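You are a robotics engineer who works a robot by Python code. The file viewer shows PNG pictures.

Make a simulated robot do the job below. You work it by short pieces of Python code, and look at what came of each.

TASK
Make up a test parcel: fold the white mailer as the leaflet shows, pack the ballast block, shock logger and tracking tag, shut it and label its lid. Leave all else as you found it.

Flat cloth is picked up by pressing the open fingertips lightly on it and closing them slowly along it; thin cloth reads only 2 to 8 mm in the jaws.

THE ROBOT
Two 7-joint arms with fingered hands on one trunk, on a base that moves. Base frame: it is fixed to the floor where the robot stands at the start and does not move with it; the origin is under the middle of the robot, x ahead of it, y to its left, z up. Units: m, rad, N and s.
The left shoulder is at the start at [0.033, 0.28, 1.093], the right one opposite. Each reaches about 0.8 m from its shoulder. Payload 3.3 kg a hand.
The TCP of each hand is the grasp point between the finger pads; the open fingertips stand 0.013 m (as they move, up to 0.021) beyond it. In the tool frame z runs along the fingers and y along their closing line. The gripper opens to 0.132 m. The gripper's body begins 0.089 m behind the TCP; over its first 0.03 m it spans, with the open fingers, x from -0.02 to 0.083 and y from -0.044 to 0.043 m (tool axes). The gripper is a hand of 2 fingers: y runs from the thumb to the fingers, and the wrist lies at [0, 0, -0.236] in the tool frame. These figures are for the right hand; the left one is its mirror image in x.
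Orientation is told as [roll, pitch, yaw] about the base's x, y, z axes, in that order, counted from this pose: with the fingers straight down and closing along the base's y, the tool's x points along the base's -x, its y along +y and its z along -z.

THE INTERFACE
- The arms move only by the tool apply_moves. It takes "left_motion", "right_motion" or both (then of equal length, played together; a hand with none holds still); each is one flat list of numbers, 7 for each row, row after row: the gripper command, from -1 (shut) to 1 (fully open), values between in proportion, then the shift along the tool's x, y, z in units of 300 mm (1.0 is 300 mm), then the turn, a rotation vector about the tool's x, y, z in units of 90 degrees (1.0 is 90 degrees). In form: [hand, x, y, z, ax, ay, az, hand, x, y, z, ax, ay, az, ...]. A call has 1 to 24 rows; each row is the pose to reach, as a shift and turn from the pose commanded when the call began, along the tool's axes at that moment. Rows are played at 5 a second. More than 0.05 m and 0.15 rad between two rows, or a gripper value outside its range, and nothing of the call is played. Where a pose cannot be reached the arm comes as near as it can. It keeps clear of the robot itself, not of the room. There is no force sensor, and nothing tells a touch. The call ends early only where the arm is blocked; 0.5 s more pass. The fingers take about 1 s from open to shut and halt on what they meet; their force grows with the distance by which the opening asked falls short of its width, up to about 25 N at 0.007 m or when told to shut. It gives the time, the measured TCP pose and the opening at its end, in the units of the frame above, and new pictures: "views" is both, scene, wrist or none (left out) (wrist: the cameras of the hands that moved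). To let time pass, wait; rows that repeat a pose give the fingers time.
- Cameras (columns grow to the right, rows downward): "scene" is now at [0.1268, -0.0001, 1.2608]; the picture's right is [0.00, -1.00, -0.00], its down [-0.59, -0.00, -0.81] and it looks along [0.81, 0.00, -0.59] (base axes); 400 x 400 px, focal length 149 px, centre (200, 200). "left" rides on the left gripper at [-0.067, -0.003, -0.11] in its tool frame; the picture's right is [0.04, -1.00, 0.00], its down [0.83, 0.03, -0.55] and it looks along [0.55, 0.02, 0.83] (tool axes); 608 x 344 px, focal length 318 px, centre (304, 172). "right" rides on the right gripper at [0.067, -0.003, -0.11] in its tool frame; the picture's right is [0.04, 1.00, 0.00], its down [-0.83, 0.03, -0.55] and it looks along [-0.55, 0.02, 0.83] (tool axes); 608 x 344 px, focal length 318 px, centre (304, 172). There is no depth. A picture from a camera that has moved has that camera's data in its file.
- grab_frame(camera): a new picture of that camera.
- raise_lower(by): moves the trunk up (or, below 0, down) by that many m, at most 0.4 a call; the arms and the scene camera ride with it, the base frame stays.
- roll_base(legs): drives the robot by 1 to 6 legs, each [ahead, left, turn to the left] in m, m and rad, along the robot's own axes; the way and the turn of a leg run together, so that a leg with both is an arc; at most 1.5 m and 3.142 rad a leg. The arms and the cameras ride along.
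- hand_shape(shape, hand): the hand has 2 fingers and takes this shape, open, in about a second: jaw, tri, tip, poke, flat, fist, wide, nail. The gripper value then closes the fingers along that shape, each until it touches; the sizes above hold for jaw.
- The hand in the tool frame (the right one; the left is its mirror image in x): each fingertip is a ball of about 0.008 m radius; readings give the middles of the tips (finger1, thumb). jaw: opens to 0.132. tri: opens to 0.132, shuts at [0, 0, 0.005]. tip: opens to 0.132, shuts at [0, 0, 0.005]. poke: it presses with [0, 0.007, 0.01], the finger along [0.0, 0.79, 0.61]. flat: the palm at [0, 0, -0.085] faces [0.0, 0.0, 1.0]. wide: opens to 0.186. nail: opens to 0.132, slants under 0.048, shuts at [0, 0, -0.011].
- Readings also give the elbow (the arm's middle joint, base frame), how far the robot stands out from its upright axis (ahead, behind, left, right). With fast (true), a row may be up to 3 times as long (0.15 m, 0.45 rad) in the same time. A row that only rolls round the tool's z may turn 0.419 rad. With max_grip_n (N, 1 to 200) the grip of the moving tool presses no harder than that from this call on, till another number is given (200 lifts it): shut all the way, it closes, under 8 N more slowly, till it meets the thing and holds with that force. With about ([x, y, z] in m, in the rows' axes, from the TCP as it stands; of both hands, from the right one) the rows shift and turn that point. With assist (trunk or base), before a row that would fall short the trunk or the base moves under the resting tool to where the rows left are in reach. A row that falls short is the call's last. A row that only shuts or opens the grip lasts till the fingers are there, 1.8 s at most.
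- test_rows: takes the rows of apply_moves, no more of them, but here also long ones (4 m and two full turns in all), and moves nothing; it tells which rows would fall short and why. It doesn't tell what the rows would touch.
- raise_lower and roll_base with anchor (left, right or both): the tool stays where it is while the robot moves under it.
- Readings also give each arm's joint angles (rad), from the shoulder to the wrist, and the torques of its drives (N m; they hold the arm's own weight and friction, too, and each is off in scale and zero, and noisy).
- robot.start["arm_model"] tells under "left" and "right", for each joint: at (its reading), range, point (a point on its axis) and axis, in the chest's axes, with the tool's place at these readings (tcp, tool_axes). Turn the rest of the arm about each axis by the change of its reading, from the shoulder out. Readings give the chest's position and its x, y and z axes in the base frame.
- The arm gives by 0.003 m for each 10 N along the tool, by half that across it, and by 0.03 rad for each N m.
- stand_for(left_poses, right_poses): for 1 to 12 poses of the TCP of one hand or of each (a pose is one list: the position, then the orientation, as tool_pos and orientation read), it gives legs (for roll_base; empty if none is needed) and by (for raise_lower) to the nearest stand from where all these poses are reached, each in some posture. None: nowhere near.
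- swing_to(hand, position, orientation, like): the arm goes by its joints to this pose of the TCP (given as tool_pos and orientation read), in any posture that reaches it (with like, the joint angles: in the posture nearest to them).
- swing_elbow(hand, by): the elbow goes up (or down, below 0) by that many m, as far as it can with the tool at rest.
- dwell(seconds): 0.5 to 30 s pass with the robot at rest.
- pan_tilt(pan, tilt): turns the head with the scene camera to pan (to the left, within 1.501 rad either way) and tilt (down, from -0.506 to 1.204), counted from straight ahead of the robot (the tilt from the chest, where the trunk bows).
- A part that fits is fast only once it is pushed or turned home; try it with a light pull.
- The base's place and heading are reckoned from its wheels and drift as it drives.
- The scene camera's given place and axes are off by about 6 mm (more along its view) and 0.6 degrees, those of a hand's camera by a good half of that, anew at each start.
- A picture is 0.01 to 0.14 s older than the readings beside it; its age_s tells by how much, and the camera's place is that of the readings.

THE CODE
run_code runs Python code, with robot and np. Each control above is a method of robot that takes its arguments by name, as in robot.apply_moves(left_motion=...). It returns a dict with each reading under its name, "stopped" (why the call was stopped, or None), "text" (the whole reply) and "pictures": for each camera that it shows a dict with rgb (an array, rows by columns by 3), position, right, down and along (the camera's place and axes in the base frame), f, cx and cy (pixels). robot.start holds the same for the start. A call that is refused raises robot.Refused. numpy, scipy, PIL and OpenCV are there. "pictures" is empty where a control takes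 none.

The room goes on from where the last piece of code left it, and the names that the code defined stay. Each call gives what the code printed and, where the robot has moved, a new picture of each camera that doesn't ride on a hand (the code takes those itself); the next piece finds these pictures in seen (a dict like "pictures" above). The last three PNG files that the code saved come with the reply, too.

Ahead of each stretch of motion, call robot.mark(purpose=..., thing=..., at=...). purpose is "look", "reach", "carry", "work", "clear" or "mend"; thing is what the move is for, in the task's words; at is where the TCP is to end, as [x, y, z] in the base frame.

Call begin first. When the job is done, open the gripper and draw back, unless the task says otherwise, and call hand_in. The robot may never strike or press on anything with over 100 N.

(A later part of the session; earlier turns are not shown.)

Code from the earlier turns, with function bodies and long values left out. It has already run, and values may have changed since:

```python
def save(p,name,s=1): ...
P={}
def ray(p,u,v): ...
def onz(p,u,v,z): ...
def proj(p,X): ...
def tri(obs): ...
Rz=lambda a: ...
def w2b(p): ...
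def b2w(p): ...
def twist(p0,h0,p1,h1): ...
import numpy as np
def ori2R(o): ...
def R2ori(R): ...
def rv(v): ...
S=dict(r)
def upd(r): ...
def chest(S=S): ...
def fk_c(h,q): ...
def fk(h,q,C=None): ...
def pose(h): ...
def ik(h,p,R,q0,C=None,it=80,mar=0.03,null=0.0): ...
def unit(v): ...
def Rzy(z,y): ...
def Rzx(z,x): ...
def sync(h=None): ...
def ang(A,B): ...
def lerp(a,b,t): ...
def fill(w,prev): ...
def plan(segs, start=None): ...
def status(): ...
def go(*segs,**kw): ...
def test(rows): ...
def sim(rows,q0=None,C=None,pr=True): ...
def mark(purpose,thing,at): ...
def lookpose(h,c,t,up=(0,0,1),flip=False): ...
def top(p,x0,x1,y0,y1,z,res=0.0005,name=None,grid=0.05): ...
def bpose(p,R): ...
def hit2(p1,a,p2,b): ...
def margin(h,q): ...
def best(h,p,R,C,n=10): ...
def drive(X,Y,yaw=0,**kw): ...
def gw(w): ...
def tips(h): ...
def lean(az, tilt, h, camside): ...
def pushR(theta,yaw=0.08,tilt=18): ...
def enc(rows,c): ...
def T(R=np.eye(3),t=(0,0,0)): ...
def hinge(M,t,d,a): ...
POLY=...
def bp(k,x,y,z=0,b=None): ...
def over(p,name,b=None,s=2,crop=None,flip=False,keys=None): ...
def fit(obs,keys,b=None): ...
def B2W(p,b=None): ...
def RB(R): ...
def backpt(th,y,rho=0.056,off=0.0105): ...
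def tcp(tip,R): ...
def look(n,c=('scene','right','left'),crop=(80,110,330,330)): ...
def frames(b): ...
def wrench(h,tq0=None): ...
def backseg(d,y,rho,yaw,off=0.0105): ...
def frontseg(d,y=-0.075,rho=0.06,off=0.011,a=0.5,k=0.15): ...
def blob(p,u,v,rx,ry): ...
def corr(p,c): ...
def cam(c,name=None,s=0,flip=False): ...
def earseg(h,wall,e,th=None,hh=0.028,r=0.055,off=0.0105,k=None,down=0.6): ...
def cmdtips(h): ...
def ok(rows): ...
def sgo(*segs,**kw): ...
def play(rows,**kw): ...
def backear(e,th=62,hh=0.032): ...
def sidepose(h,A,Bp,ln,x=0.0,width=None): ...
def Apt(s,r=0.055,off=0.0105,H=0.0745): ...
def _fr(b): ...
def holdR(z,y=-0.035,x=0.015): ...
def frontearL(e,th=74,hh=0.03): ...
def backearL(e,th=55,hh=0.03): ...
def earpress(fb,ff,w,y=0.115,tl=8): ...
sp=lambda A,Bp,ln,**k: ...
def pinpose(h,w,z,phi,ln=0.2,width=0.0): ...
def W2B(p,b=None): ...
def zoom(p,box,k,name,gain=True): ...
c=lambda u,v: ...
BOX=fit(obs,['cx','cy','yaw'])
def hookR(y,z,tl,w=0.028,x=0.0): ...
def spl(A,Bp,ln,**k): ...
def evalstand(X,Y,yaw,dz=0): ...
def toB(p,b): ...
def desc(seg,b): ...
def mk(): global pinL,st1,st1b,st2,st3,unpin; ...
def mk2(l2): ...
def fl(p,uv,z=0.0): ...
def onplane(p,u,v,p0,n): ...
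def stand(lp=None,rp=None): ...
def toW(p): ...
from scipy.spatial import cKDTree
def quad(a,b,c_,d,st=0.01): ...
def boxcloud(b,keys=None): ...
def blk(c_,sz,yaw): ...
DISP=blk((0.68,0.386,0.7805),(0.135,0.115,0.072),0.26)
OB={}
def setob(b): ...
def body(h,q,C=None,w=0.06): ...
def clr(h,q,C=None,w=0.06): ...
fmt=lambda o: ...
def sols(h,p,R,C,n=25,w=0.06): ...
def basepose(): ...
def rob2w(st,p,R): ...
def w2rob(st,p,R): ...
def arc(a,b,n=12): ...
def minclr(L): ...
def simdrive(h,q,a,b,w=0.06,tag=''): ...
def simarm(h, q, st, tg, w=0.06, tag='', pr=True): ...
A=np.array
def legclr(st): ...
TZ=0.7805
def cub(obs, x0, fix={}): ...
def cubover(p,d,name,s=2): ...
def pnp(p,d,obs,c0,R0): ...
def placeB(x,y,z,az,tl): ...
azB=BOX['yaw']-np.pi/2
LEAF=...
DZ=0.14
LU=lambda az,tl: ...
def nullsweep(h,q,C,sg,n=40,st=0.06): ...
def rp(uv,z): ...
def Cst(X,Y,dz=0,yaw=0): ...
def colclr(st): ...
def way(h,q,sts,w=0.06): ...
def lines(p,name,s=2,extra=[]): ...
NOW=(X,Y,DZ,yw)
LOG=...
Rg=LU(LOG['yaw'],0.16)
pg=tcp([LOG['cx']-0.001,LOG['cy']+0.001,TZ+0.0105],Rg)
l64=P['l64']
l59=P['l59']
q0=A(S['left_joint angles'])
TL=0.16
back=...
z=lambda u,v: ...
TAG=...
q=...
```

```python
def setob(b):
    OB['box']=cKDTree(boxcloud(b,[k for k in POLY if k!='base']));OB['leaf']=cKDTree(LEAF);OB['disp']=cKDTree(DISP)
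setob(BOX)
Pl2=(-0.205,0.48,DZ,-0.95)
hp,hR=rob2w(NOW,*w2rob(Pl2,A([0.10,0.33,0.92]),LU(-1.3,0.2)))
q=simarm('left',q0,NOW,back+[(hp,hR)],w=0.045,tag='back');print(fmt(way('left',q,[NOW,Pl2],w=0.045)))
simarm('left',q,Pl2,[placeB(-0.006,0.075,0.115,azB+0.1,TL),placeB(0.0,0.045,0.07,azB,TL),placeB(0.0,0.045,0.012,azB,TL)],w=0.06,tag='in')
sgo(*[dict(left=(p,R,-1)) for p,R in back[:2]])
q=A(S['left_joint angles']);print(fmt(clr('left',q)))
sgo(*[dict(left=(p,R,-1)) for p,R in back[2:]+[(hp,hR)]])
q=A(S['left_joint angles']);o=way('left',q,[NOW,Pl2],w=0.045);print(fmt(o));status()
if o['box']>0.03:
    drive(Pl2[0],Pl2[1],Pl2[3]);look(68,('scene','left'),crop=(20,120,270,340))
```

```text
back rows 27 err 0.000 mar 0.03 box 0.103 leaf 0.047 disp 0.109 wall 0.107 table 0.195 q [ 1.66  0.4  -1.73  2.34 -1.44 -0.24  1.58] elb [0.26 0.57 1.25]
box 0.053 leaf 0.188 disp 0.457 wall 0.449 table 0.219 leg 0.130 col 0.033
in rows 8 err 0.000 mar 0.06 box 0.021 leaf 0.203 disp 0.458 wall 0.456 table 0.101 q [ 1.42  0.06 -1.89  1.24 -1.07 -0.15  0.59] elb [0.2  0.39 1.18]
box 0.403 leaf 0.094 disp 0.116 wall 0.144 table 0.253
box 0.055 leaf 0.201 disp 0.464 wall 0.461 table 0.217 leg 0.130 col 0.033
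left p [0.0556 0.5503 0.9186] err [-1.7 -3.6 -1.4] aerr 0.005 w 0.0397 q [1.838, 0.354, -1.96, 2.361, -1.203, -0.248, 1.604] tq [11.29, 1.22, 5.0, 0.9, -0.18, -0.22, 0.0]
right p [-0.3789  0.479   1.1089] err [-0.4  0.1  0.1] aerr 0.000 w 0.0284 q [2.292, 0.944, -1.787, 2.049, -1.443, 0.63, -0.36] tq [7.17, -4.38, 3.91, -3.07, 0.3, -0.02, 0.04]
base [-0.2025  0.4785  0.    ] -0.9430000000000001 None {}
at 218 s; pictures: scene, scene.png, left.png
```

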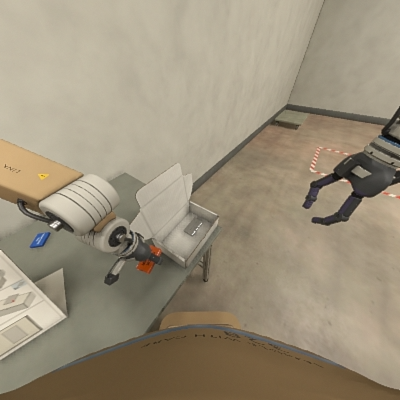

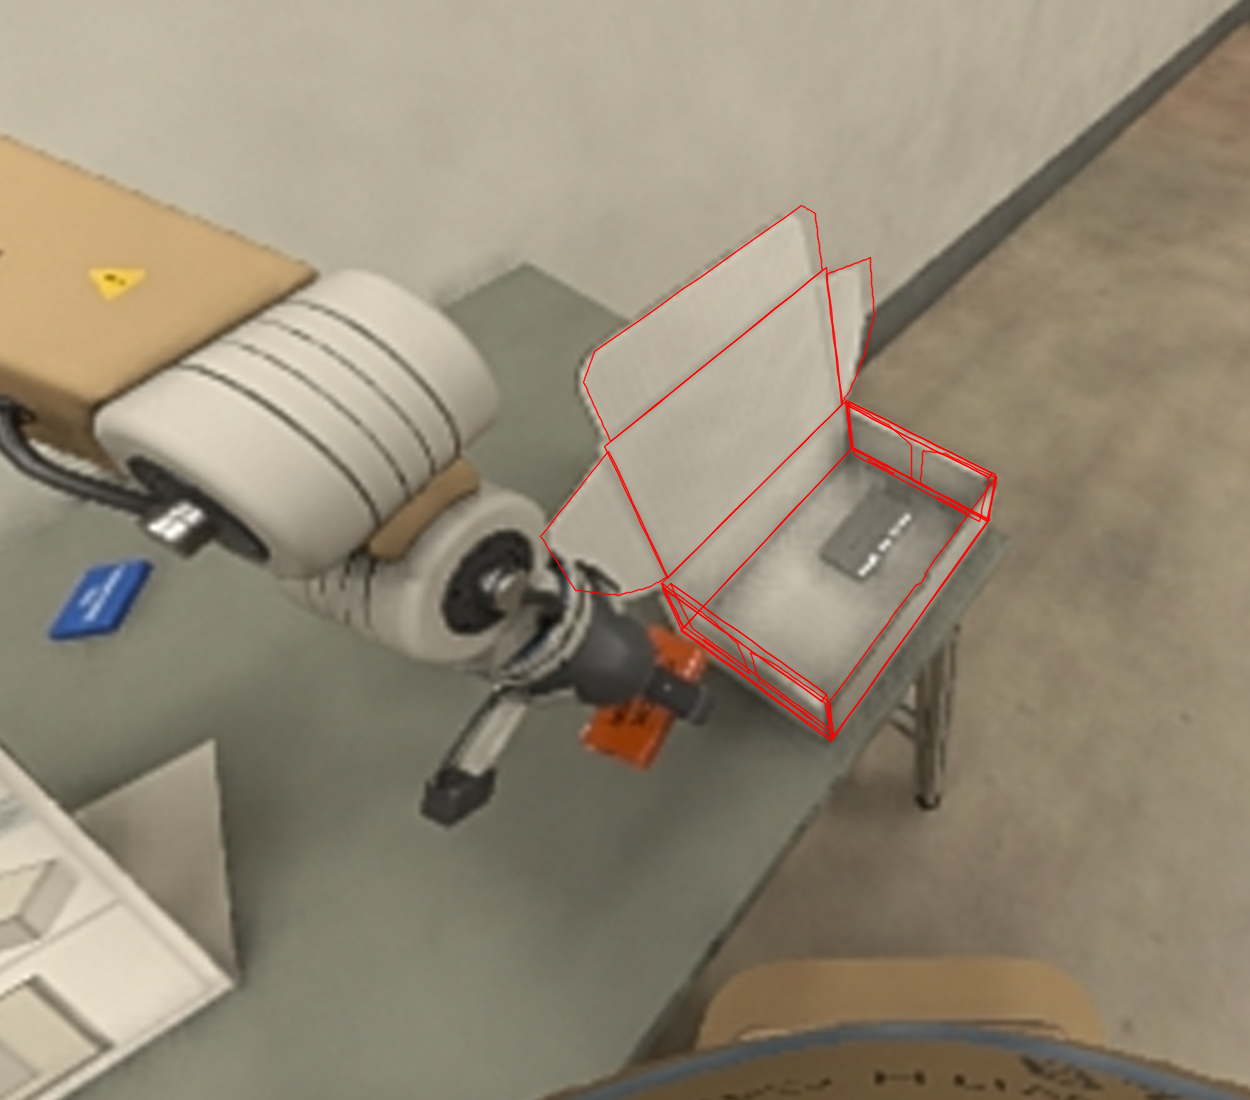

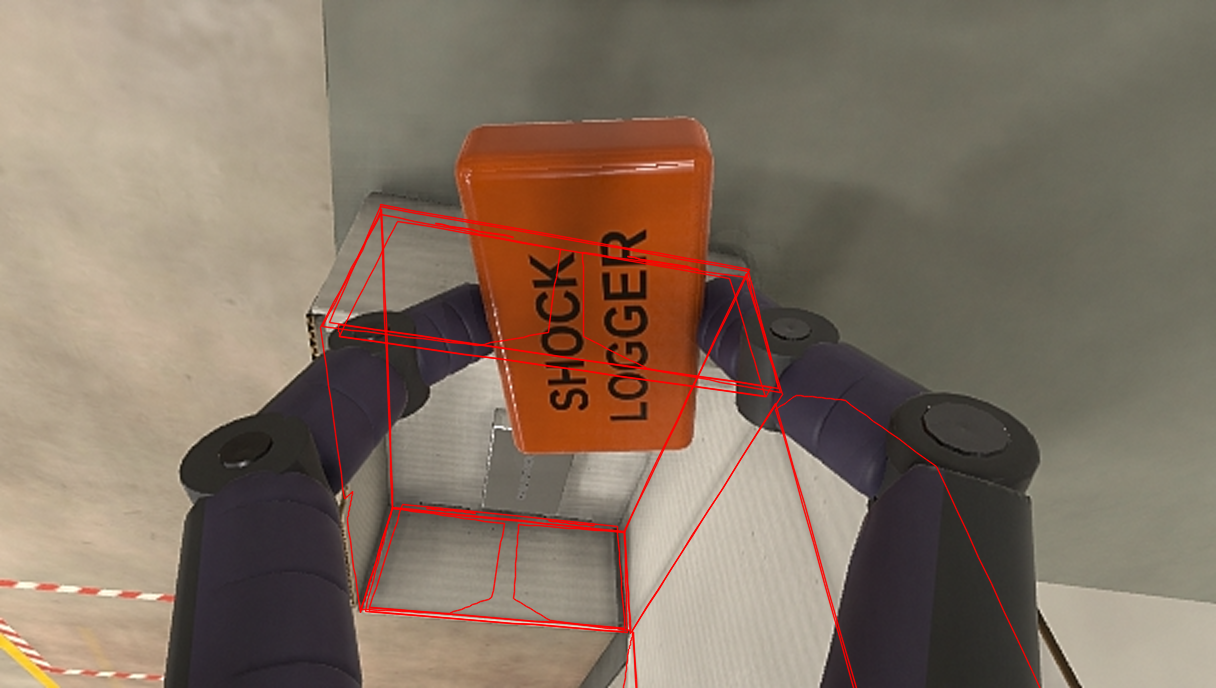

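```python
X,Y,yw=basepose();NOW=(X,Y,DZ,yw);BOX.update(cx=BOX['cx']-0.002,cy=BOX['cy']+0.001);setob(BOX)
W1=[placeB(-0.006,0.075,0.115,azB+0.1,TL),placeB(0.0,0.045,0.07,azB,TL),placeB(0.0,0.045,0.025,azB,TL)]
simarm('left',A(S['left_joint angles']),NOW,W1,w=0.06)
p1,R1=placeB(0.0,0.045,0.0098,azB,TL)
sgo(*[dict(left=(p,R,-1),v=0.035) for p,R in W1],dict(left=(p1,R1,-1),n=2))
status();l=cam('left','l69');over(l,'left.png')
sgo(dict(left=(p1,R1,gw(0.06))))
mark('clear','shock logger',B2W([-0.006,0.075,0.115]))
sgo(dict(left=(*W1[1],gw(0.06))),dict(left=(*W1[0],gw(0.062))))
look(70,('scene',),crop=(20,120,270,340));cam('left','l70');save(P['l70'],'z1.png',2)
```

```text
rows 8 err 0.000 mar 0.29 box 0.022 leaf 0.243 disp 0.462 wall 0.465 table 0.114 q [ 1.56  0.01 -2.1   1.33 -0.93 -0.02  0.75] elb [0.19 0.38 1.21]
left p [0.1071 0.1761 0.7971] err [ 1.1  1.  -1.1] aerr 0.001 w 0.0389 q [1.515, 0.021, -2.103, 1.316, -0.913, -0.051, 0.728] tq [13.9, 0.59, 5.23, 0.27, 0.12, -0.22, 0.07]
right p [-0.2368  0.0475  1.1083] err [ 0.6  1.3 -0.5] aerr 0.000 w 0.0284 q [2.288, 0.946, -1.787, 2.054, -1.44, 0.628, -0.356] tq [7.11, -4.95, 3.86, -3.16, 0.3, -0.04, 0.03]
at 223 s; pictures: scene, left.png, scene.png, z1.png
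```

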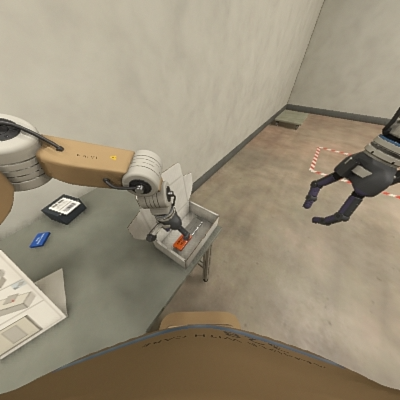

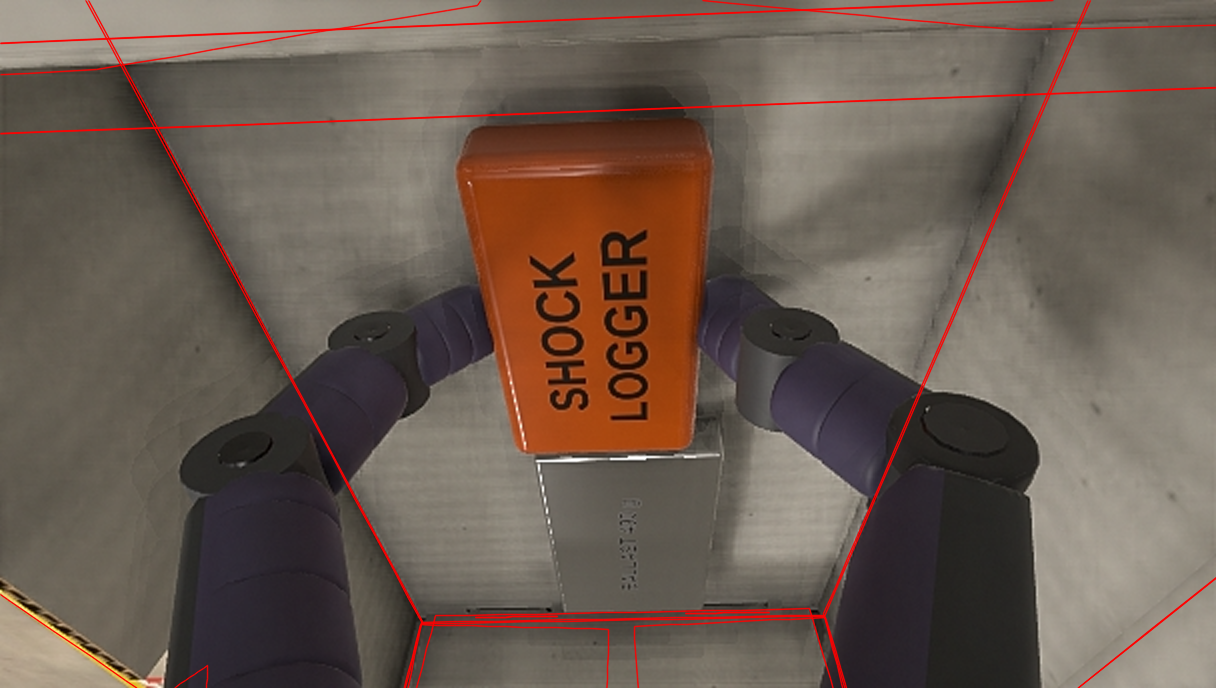

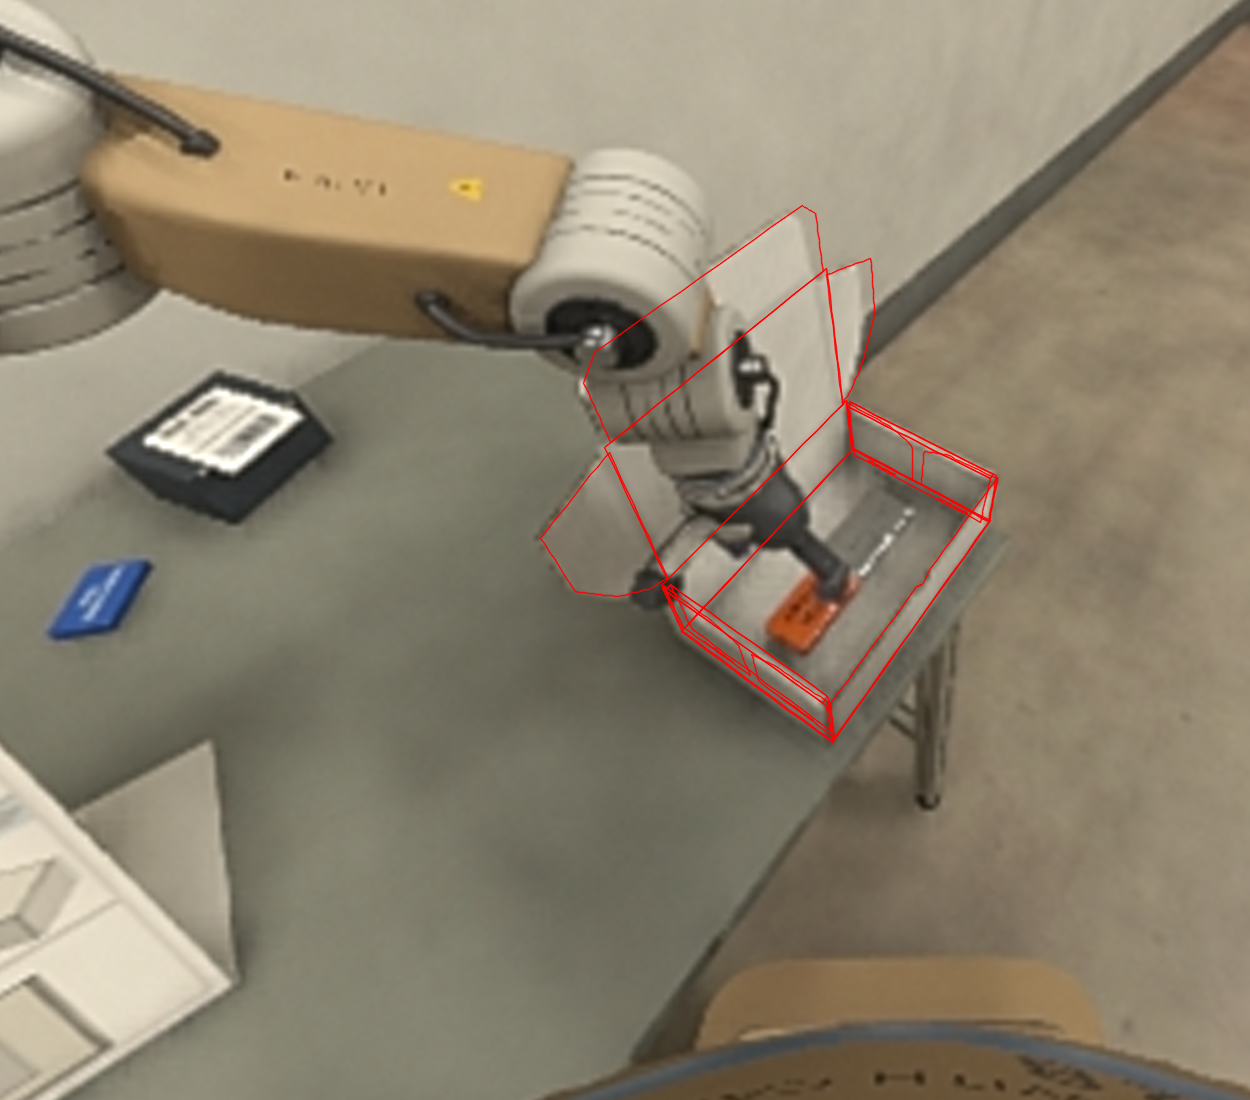

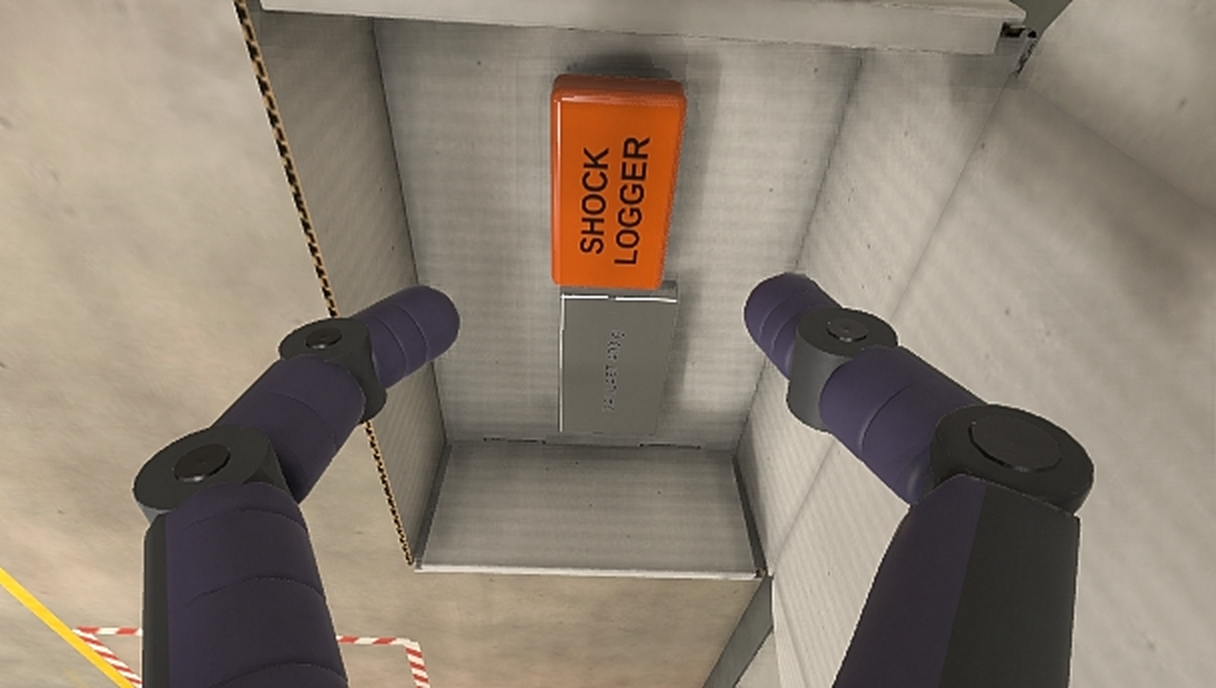

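```python
q0=A(S['left_joint angles'])
out1=[(A([0.10,0.33,0.915]),LU(-1.3,0.2)),(A([0.20,0.41,0.91]),LU(-1.0,0.25))]
for T3 in[(-0.145,0.38,DZ,-1.25),(-0.14,0.44,DZ,-1.3),(-0.15,0.33,DZ,-1.2)]:
  for hp in[(0.32,0.43,0.92),(0.42,0.44,0.92)]:
    q=simarm('left',q0,NOW,out1+[(A(hp),LU(-0.6,0.3))],tag='out')
    print('  ',T3,fmt(way('left',q,[NOW,T3])),np.round(fk('left',q,Cst(*T3))[0],2))
    for az,tl in[(-0.77,0.25),(0.8,0.25)]:
        Rg=LU(az,tl);pg=A([0.638,0.533,0.794])
        simarm('left',q,T3,[(A([0.56,0.45,0.91]),LU(az*0.5-0.4,0.28)),(pg+[0,0,0.06],Rg),(pg,Rg)],w=0.07 if az<0 else 0.09,tag='      %s'%az)
```

```text
out rows 12 err 0.005 mar 0.03 box 0.030 leaf 0.065 disp 0.259 wall 0.401 table 0.204 q [ 2.2   0.99 -2.53  2.26 -1.   -0.3   1.45] elb [0.32 0.64 1.32]
   (-0.145, 0.38, 0.14, -1.25) box 0.060 leaf 0.065 disp 0.244 wall 0.321 table 0.210 leg 0.108 col 0.031 [0.34 0.18 0.92]
      -0.77 rows 15 err 0.004 mar 0.03 box 0.086 leaf 0.048 disp 0.045 wall 0.101 table 0.089 q [ 2.94  1.91 -2.54  0.19 -1.16 -0.19 -1.14] elb [0.4  0.53 1.15]
      0.8 rows 17 err 0.000 mar 0.03 box 0.078 leaf 0.097 disp 0.020 wall 0.095 table 0.089 q [ 1.48  1.48 -2.54  0.91 -0.65  0.31  1.77] elb [0.41 0.5  1.21]
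out rows 14 err 0.005 mar 0.03 box 0.030 leaf 0.039 disp 0.168 wall 0.329 table 0.204 q [ 2.2   1.12 -2.53  1.88 -0.96 -0.13  1.  ] elb [0.32 0.67 1.3 ]
   (-0.145, 0.38, 0.14, -1.25) box 0.154 leaf 0.039 disp 0.150 wall 0.298 table 0.210 leg 0.108 col 0.031 [0.44 0.16 0.92]
      -0.77 rows 14 err 0.004 mar 0.03 box 0.169 leaf 0.048 disp 0.045 wall 0.101 table 0.089 q [ 2.94  1.91 -2.54  0.19 -1.16 -0.19 -1.14] elb [0.4  0.53 1.15]
      0.8 rows 16 err 0.000 mar 0.03 box 0.164 leaf 0.097 disp 0.020 wall 0.095 table 0.089 q [ 1.48  1.48 -2.54  0.91 -0.65  0.31  1.77] elb [0.41 0.5  1.21]
out rows 12 err 0.005 mar 0.03 box 0.030 leaf 0.065 disp 0.259 wall 0.401 table 0.204 q [ 2.2   0.99 -2.53  2.26 -1.   -0.3   1.45] elb [0.32 0.64 1.32]
   (-0.14, 0.44, 0.14, -1.3) box 0.061 leaf 0.065 disp 0.244 wall 0.317 table 0.210 leg 0.161 col 0.029 [0.33 0.21 0.92]
      -0.77 rows 15 err 0.000 mar 0.03 box 0.087 leaf 0.044 disp 0.045 wall 0.101 table 0.089 q [ 2.46  1.94 -2.54  0.74 -1.07  0.03 -0.55] elb [0.39 0.61 1.15]
      0.8 rows 17 err 0.000 mar 0.03 box 0.080 leaf 0.097 disp 0.020 wall 0.095 table 0.089 q [ 1.48  1.48 -2.43  0.97 -0.75  0.23  1.8 ] elb [0.43 0.53 1.21]
out rows 14 err 0.005 mar 0.03 box 0.030 leaf 0.039 disp 0.168 wall 0.329 table 0.204 q [ 2.2   1.12 -2.53  1.88 -0.96 -0.13  1.  ] elb [0.32 0.67 1.3 ]
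   (-0.14, 0.44, 0.14, -1.3) box 0.151 leaf 0.039 disp 0.150 wall 0.302 table 0.210 leg 0.161 col 0.029 [0.43 0.19 0.92]
      -0.77 rows 14 err 0.000 mar 0.03 box 0.170 leaf 0.044 disp 0.045 wall 0.101 table 0.089 q [ 2.46  1.94 -2.54  0.74 -1.07  0.03 -0.55] elb [0.39 0.61 1.15]
      0.8 rows 16 err 0.000 mar 0.03 box 0.164 leaf 0.097 disp 0.020 wall 0.095 table 0.089 q [ 1.52  1.48 -2.49  0.98 -0.74  0.24  1.81] elb [0.43 0.53 1.21]
out rows 12 err 0.005 mar 0.03 box 0.030 leaf 0.065 disp 0.259 wall 0.401 table 0.204 q [ 2.2   0.99 -2.53  2.26 -1.   -0.3   1.45] elb [0.32 0.64 1.32]
   (-0.15, 0.33, 0.14, -1.2) box 0.059 leaf 0.065 disp 0.245 wall 0.326 table 0.210 leg 0.066 col 0.033 [0.34 0.15 0.92]
      -0.77 rows 16 err 0.000 mar 0.03 box 0.082 leaf 0.043 disp 0.045 wall 0.101 table 0.089 q [ 0.15  1.42 -1.93  0.51  0.58  0.69  0.92] elb [0.38 0.51 1.16]
      0.8 rows 18 err 0.000 mar 0.03 box 0.076 leaf 0.097 disp 0.020 wall 0.095 table 0.089 q [ 1.35  1.44 -2.54  0.82 -0.54  0.42  1.77] elb [0.4  0.47 1.2 ]
out rows 14 err 0.005 mar 0.03 box 0.030 leaf 0.039 disp 0.168 wall 0.329 table 0.204 q [ 2.2   1.12 -2.53  1.88 -0.96 -0.13  1.  ] elb [0.32 0.67 1.3 ]
   (-0.15, 0.33, 0.14, -1.2) box 0.156 leaf 0.039 disp 0.151 wall 0.296 table 0.210 leg 0.066 col 0.033 [0.44 0.13 0.92]
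      -0.77 rows 15 err 0.000 mar 0.03 box 0.169 leaf 0.043 disp 0.045 wall 0.101 table 0.089 q [ 0.15  1.42 -1.93  0.51  0.58  0.69  0.92] elb [0.38 0.51 1.16]
      0.8 rows 17 err 0.000 mar 0.03 box 0.165 leaf 0.097 disp 0.020 wall 0.095 table 0.089 q [ 1.35  1.44 -2.54  0.82 -0.54  0.42  1.77] elb [0.4  0.47 1.2 ]
at 223 s; pictures: none, as the robot has not moved
```

```python
T3=(-0.138,0.47,DZ,-1.32)
W1=[(A([0.10,0.33,0.915]),LU(-1.3,0.2)),(A([0.21,0.405,0.91]),LU(-1.05,0.22)),(A([0.36,0.40,0.915]),LU(-0.85,0.27)),(A([0.52,0.44,0.92]),LU(-0.77,0.3))]
q=simarm('left',q0,NOW,W1,tag='out')
L=[]
for s_ in arc(NOW,T3):
    q,e=ik('left',*W1[-1],q,Cst(*s_));L.append(clr('left',q,Cst(*s_)))
print(fmt(minclr(L)),q,min(colclr(s_) for s_ in arc(NOW,T3)))
Rg=LU(-0.77,0.25);pg=A([0.638,0.533,0.794])
simarm('left',q,T3,[(A([0.61,0.52,0.89]),Rg),(pg+[0,0,0.05],Rg),(pg,Rg)],w=0.07,tag='in')
mark('reach','tracking tag',pg)
sgo(*[dict(left=(p,R,gw(0.07))) for p,R in W1])
print(fmt(clr('left',A(S['left_joint angles']))))
drive(T3[0],T3[1],T3[3],anchor='left');status()
X,Y,yw=basepose();NOW=(X,Y,DZ,yw);print(fmt(clr('left',A(S['left_joint angles']))))
l=cam('left','l71');cubover(l,TAG,'left.png')
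```

```text
out rows 17 err 0.000 mar 0.07 box 0.030 leaf 0.028 disp 0.084 wall 0.222 table 0.207 q [ 1.84  1.12 -2.11  1.28 -1.02  0.09  0.37] elb [0.33 0.65 1.26]
box 0.253 leaf 0.046 disp 0.084 wall 0.222 table 0.209 [ 1.9408  2.0586 -1.8029  1.9378 -1.4303 -0.2487  0.4052] 0.027913631444183854
in rows 8 err 0.000 mar 0.03 box 0.253 leaf 0.044 disp 0.062 wall 0.101 table 0.089 q [ 2.42  1.94 -2.54  0.84 -1.04  0.01 -0.43] elb [0.4  0.63 1.15]
box 0.289 leaf 0.043 disp 0.087 wall 0.224 table 0.211
base [-0.1391  0.4692  0.    ] -1.317 None {}
left p [0.5194 0.4411 0.9186] err [0. 0. 0.] aerr 0.000 w 0.0691 q [2.0, 2.077, -1.812, 1.932, -1.471, -0.258, 0.384] tq [-0.59, -4.72, 5.98, 1.33, 0.36, -0.11, 0.05]
right p [-0.3251  0.0813  1.1093] err [0. 0. 0.] aerr 0.000 w 0.0284 q [2.293, 0.939, -1.787, 2.037, -1.449, 0.635, -0.367] tq [7.29, -4.9, 3.91, -3.49, 0.29, -0.05, -0.01]
box 0.255 leaf 0.044 disp 0.086 wall 0.222 table 0.209
at 231 s; pictures: scene, left.png
```

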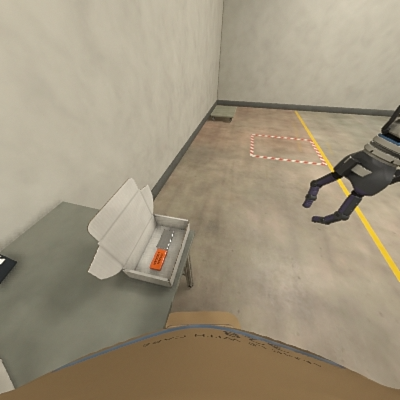

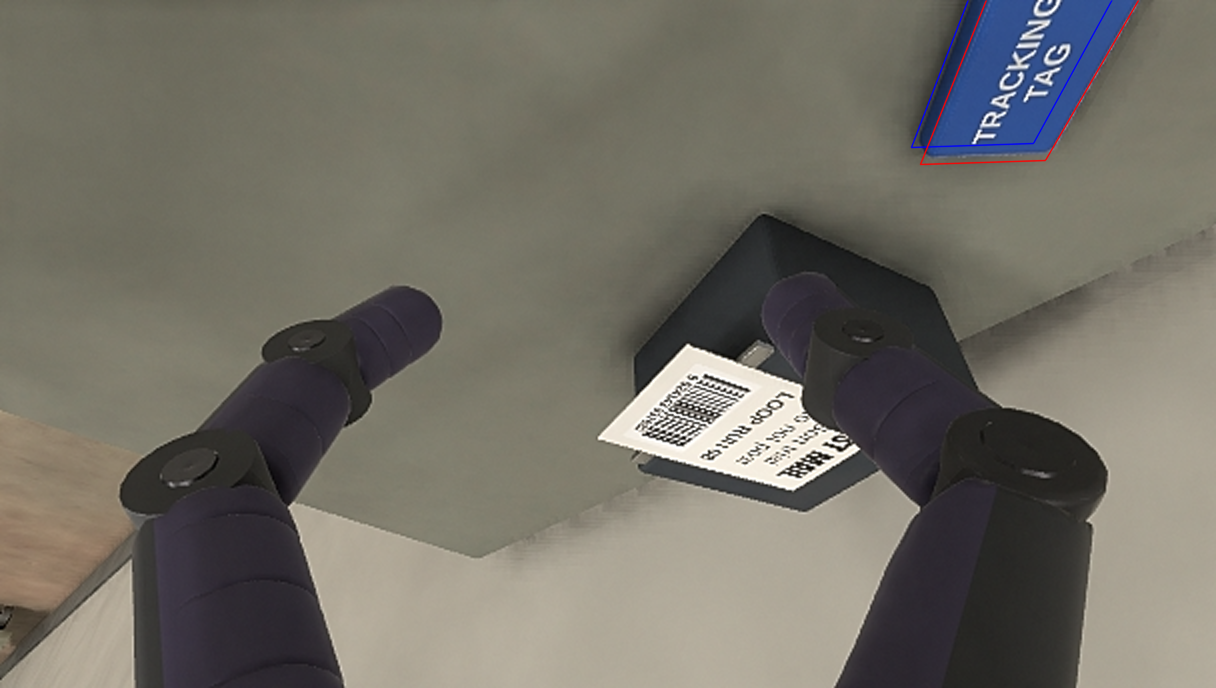

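```python
Rg=LU(-0.77,0.2);pg=A([0.637,0.536,0.794])
W1=[(A([0.615,0.515,0.895]),LU(-0.77,0.22)),(pg+[0,0,0.045],Rg)]
q=simarm('left',A(S['left_joint angles']),NOW,W1,w=0.07);simarm('left',q,NOW,[(pg,Rg)],w=0.07)
sgo(*[dict(left=(p,R,gw(0.07))) for p,R in W1])
status();print(fmt(clr('left',A(S['left_joint angles']))));l=cam('left','l72');cubover(l,TAG,'left.png')
```

```text
rows 6 err 0.000 mar 0.03 box 0.253 leaf 0.062 disp 0.061 wall 0.100 table 0.138 q [ 2.01  1.83 -2.28  0.95 -1.07  0.14 -0.26] elb [0.41 0.63 1.2 ]
 rows 2 err 0.000 mar 0.03 box 0.253 leaf 0.081 disp 0.067 wall 0.100 table 0.093 q [ 1.59  1.66 -2.54  1.   -0.48  0.43  0.2 ] elb [0.42 0.6  1.21]
left p [0.6384 0.5366 0.8391] err [1.4 0.6 0.1] aerr 0.002 w 0.0691 q [1.606, 1.799, -2.1, 1.04, -0.911, 0.271, -0.099] tq [0.52, 0.08, 4.63, -0.7, 0.18, 0.01, 0.08]
right p [-0.3255  0.081   1.1092] err [-0.3 -0.3 -0.1] aerr 0.003 w 0.0284 q [2.299, 0.939, -1.787, 2.033, -1.452, 0.641, -0.372] tq [7.0, -5.06, 3.98, -3.54, 0.33, -0.03, 0.07]
box 0.254 leaf 0.102 disp 0.073 wall 0.100 table 0.140
at 233 s; pictures: scene, left.png
```

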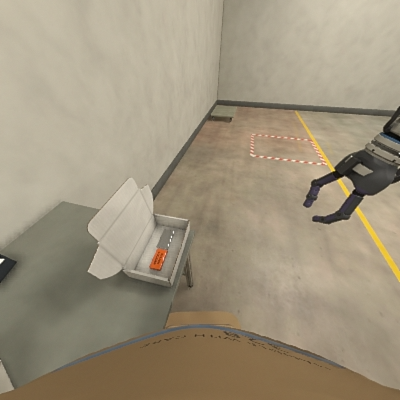

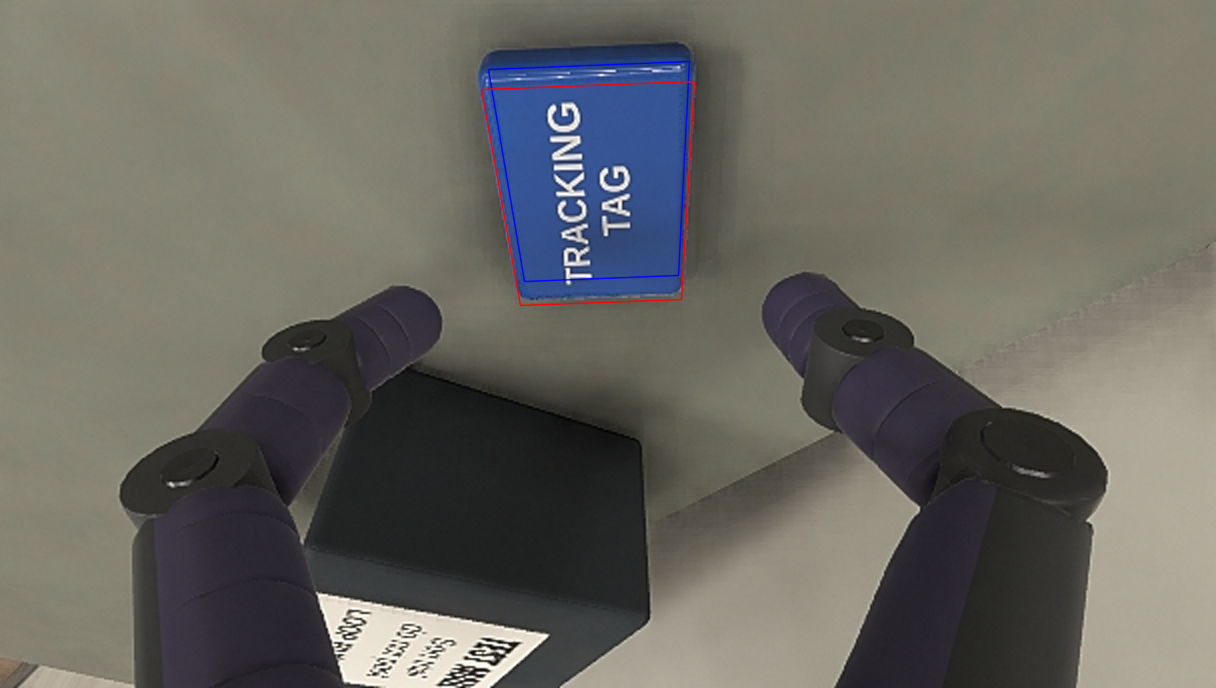

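```python
TAG=cub([(l,2,(-1,-1,1),(478,80)),(l,2,(-1,1,1),(694,72)),(l,2,(1,1,1),(682,294)),(l,2,(1,-1,1),(519,300)),(l,2,(-1,-1,0),(484,50)),(l,2,(-1,1,0),(688,43))],list(TAG.values()))
Rg=LU(TAG['yaw'],0.2);pg=tcp([TAG['cx'],TAG['cy'],TZ+0.0083],Rg)
sgo(dict(left=(pg,Rg,gw(0.066)),v=0.025),dict(left=(pg,Rg,-1)),max_grip_n=10)
print(S['left_width'],tips('left'))
mark('carry','tracking tag',B2W([0,-0.05,0.025]))
sgo(dict(left=(pg+[0,0,0.02],Rg,-1),v=0.012),dict(left=(pg+[-0.012,0,0.07],Rg,-1)))
status();l=cam('left','l73',2)
```

```text
{'cx': 0.6357, 'cy': 0.537, 'yaw': -0.7696, 'L': 0.0643, 'W': 0.048, 'H': 0.0166} [-0.6  0.   0.2 -0.6  0.   0.2 -0.7 -0.   1.3  0.7 -0.3 -0.2]
0.0466 [[0.6159 0.515  0.7877]
 [0.6582 0.5592 0.7891]]
left p [0.6242 0.5376 0.865 ] err [ 1.1 -0.1  1.3] aerr 0.004 w 0.0461 q [1.471, 1.885, -1.887, 1.197, -0.977, 0.199, -0.07] tq [-0.19, 2.08, 5.26, -0.4, 0.24, -0.02, 0.0]
right p [-0.3252  0.0809  1.1091] err [-0.  -0.4 -0.2] aerr 0.002 w 0.0284 q [2.288, 0.941, -1.791, 2.039, -1.443, 0.63, -0.367] tq [6.97, -4.95, 4.2, -3.15, 0.36, -0.02, 0.04]
at 236 s; pictures: scene, left.png
```

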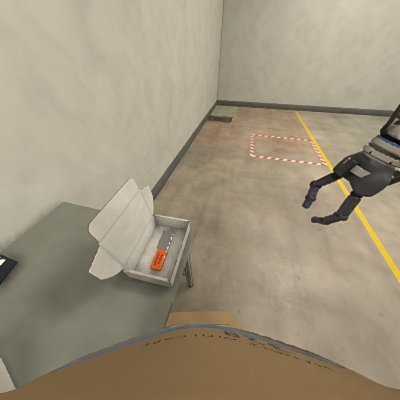

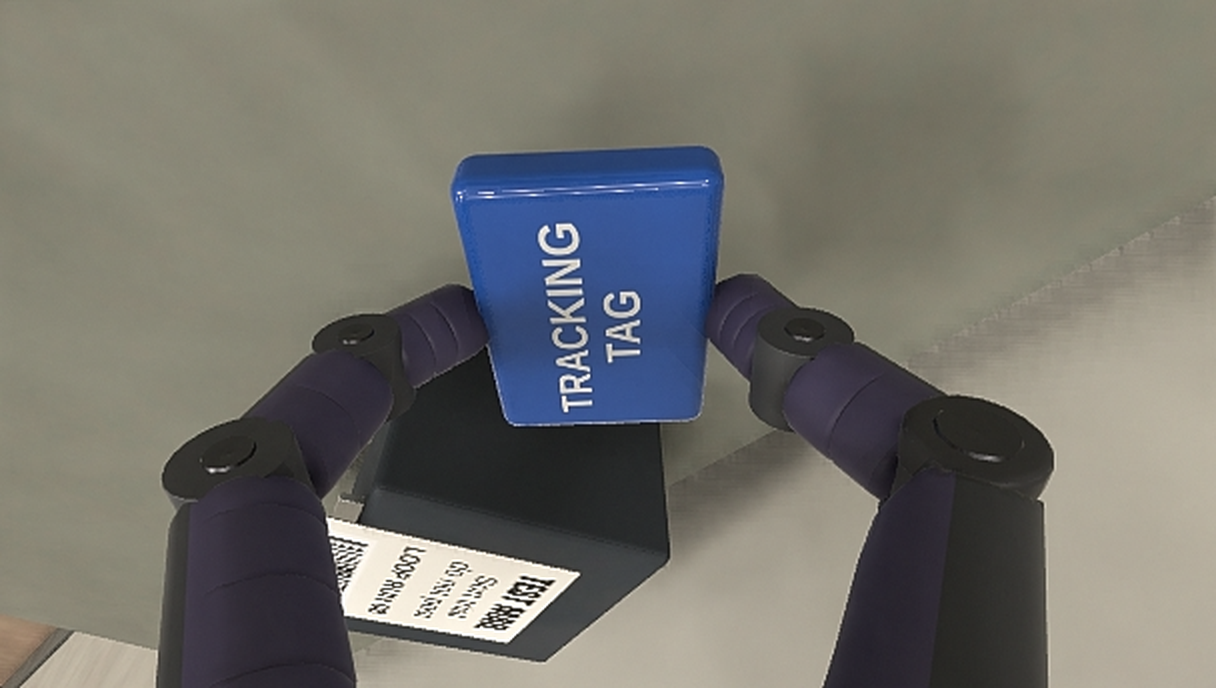

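```python
HZ=0.073
def LP(th,l,y,d,b=None):
    t=np.radians(th);return B2W([0.0825-l*np.sin(t)-d*np.cos(t),y,HZ+l*np.cos(t)-d*np.sin(t)],b)
def flapR(h,al=65,pit=0,camin=True):
    s=1 if h=='left' else -1;al=np.radians(al);pit=np.radians(pit)
    z=A([np.sin(al)*np.cos(pit),-s*np.cos(al)*np.cos(pit),-np.sin(pit)])
    cdir=A([0,-s,0])*(1 if camin else -1);cdir=np.cross(np.cross(z*[1,1,0],cdir),z*[1,1,0])
    return RB(Rzx(z,cdir if h=='right' else -cdir))
q0=A(S['left_joint angles']);qr0=A(S['right_joint angles'])
for LS in[(-0.31,0.15,DZ,0.0),(-0.30,0.18,DZ,-0.1)]:
  for hp in[(0.40,0.22,0.93),(0.38,0.15,0.93),(0.42,0.16,0.93)]:
    q=simarm('left',q0,NOW,[(A([0.56,0.47,0.915]),LU(-0.77,0.22)),(A(hp),LU(-1.35,0.22))],w=0.05,tag='ret')
    print('  ',LS,fmt(way('left',q,[NOW,LS],w=0.05)),np.round(fk('left',q,Cst(*LS))[0],2))
  for az in(-1.0,-1.3):
    q1=simarm('left',q,LS,[(A([0.10,0.34,0.92]),LU(-0.6,0.2)),placeB(-0.006,0.05,0.115,az+0.1,0.2),placeB(0.0,-0.045,0.08,az,0.2),placeB(0.0,-0.05,0.022,az,0.2)],w=0.06,tag='      in')
  for ci in(True,False):
    for h,qq,s in(('left',q1,1),('right',qr0,-1)):
        tg=[placeB(-0.006,0.05,0.14,-1.0,0.2)] if h=='left' else []
        tg+=[(LP(0,0.103,s*0.22,0.06),flapR(h,65,15,ci)),(LP(0,0.103,s*0.185,-0.025),flapR(h,65,0,ci)),(LP(0,0.103,s*0.125,0.04),flapR(h,65,0,ci)),(LP(52,0.11,s*0.125,0.04),flapR(h,65,25,ci))]
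        simarm(h,qq,LS,tg,w=0,tag='      flap %s %s'%(h,ci))
```

```text
ret rows 11 err 0.000 mar 0.10 box 0.145 leaf 0.071 disp 0.066 wall 0.140 table 0.181 q [ 1.56  1.29 -1.56  1.86 -1.37 -0.12  0.52] elb [0.43 0.48 1.23]
   (-0.31, 0.15, 0.14, 0.0) box 0.121 leaf 0.038 disp 0.209 wall 0.292 table 0.227 leg 0.061 col 0.029 [0.07 0.61 0.93]
ret rows 13 err 0.000 mar 0.10 box 0.124 leaf 0.072 disp 0.066 wall 0.140 table 0.181 q [ 1.58  1.04 -1.58  1.62 -1.37 -0.12  0.54] elb [0.41 0.41 1.23]
   (-0.31, 0.15, 0.14, 0.0) box 0.104 leaf 0.057 disp 0.226 wall 0.310 table 0.227 leg 0.061 col 0.029 [0.13 0.57 0.93]
ret rows 12 err 0.000 mar 0.11 box 0.164 leaf 0.076 disp 0.066 wall 0.140 table 0.181 q [ 1.57  1.09 -1.57  1.51 -1.35 -0.09  0.37] elb [0.42 0.42 1.23]
   (-0.31, 0.15, 0.14, 0.0) box 0.142 leaf 0.020 disp 0.190 wall 0.303 table 0.227 leg 0.061 col 0.029 [0.13 0.61 0.93]
      in rows 17 err 0.001 mar 0.03 box 0.024 leaf 0.165 disp 0.472 wall 0.622 table 0.109 q [ 0.98 -0.37 -0.76  0.6  -1.12 -1.04 -0.68] elb [-0.06  0.31  1.1 ]
      in rows 17 err 0.007 mar 0.03 box 0.019 leaf 0.165 disp 0.472 wall 0.613 table 0.109 q [ 1.35 -0.37 -1.83  0.66 -1.08  0.04 -0.24] elb [-0.03  0.3   1.17]
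      flap left True rows 31 err 0.000 mar 0.03 box -0.005 leaf 0.262 disp 0.404 wall 0.557 table 0.111 q [ 0.11  0.55 -1.17  2.18  0.73 -0.73  0.15] elb [-0.25  0.56  0.98]
      flap right True rows 29 err 0.000 mar 0.08 box -0.006 leaf 0.572 disp 0.546 wall 0.549 table 0.111 q [ 0.83  0.79 -2.06  2.19  1.05 -0.73  0.6 ] elb [-0.13 -0.32  1.07]
      flap left False rows 25 err 0.000 mar 0.03 box -0.005 leaf 0.216 disp 0.404 wall 0.557 table 0.111 q [ 0.84  0.52 -2.17  2.13  1.44 -0.87 -2.78] elb [-0.1   0.55  1.04]
      flap right False rows 20 err 0.001 mar 0.03 box -0.006 leaf 0.572 disp 0.546 wall 0.549 table 0.111 q [ 0.94  0.74 -2.22  2.18  1.16 -0.75 -2.52] elb [-0.11 -0.31  1.08]
ret rows 11 err 0.000 mar 0.10 box 0.145 leaf 0.071 disp 0.066 wall 0.140 table 0.181 q [ 1.56  1.29 -1.56  1.86 -1.37 -0.12  0.52] elb [0.43 0.48 1.23]
   (-0.3, 0.18, 0.14, -0.1) box 0.124 leaf 0.034 disp 0.207 wall 0.292 table 0.227 leg 0.065 col 0.029 [0.12 0.6  0.93]
ret rows 13 err 0.000 mar 0.10 box 0.124 leaf 0.072 disp 0.066 wall 0.140 table 0.181 q [ 1.58  1.04 -1.58  1.62 -1.37 -0.12  0.54] elb [0.41 0.41 1.23]
   (-0.3, 0.18, 0.14, -0.1) box 0.109 leaf 0.051 disp 0.223 wall 0.310 table 0.227 leg 0.065 col 0.029 [0.18 0.56 0.93]
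ret rows 12 err 0.000 mar 0.11 box 0.164 leaf 0.076 disp 0.066 wall 0.140 table 0.181 q [ 1.57  1.09 -1.57  1.51 -1.35 -0.09  0.37] elb [0.42 0.42 1.23]
   (-0.3, 0.18, 0.14, -0.1) box 0.147 leaf 0.015 disp 0.186 wall 0.303 table 0.227 leg 0.065 col 0.029 [0.18 0.6  0.93]
      in rows 17 err 0.000 mar 0.03 box 0.025 leaf 0.124 disp 0.443 wall 0.592 table 0.110 q [ 1.36 -0.36 -1.85  0.76 -1.09 -0.05  0.24] elb [-0.01  0.3   1.17]
      in rows 17 err 0.000 mar 0.03 box 0.022 leaf 0.124 disp 0.443 wall 0.592 table 0.110 q [ 1.37 -0.36 -1.88  0.7  -1.07  0.06 -0.09] elb [-0.01  0.3   1.17]
      flap left True rows 31 err 0.000 mar 0.03 box -0.005 leaf 0.262 disp 0.404 wall 0.557 table 0.111 q [ 0.05  0.46 -1.25  2.21  1.04 -0.69 -0.1 ] elb [-0.22  0.56  0.96]
      flap right True rows 28 err 0.000 mar 0.08 box -0.006 leaf 0.572 disp 0.546 wall 0.549 table 0.111 q [ 0.86  0.86 -1.98  2.16  0.79 -0.65  0.76] elb [-0.18 -0.32  1.09]
      flap left False rows 25 err 0.137 mar 0.03 box -0.006 leaf 0.301 disp 0.437 wall 0.554 table 0.111 q [ 1.39  0.17 -2.38  2.22 -0.77 -1.77 -0.16] elb [0.03 0.46 1.16]
      flap right False rows 20 err 0.000 mar 0.08 box -0.006 leaf 0.572 disp 0.546 wall 0.549 table 0.111 q [ 0.92  0.84 -2.06  2.16  0.83 -0.66 -2.37] elb [-0.17 -0.32  1.09]
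at 236 s; pictures: none, as the robot has not moved
```

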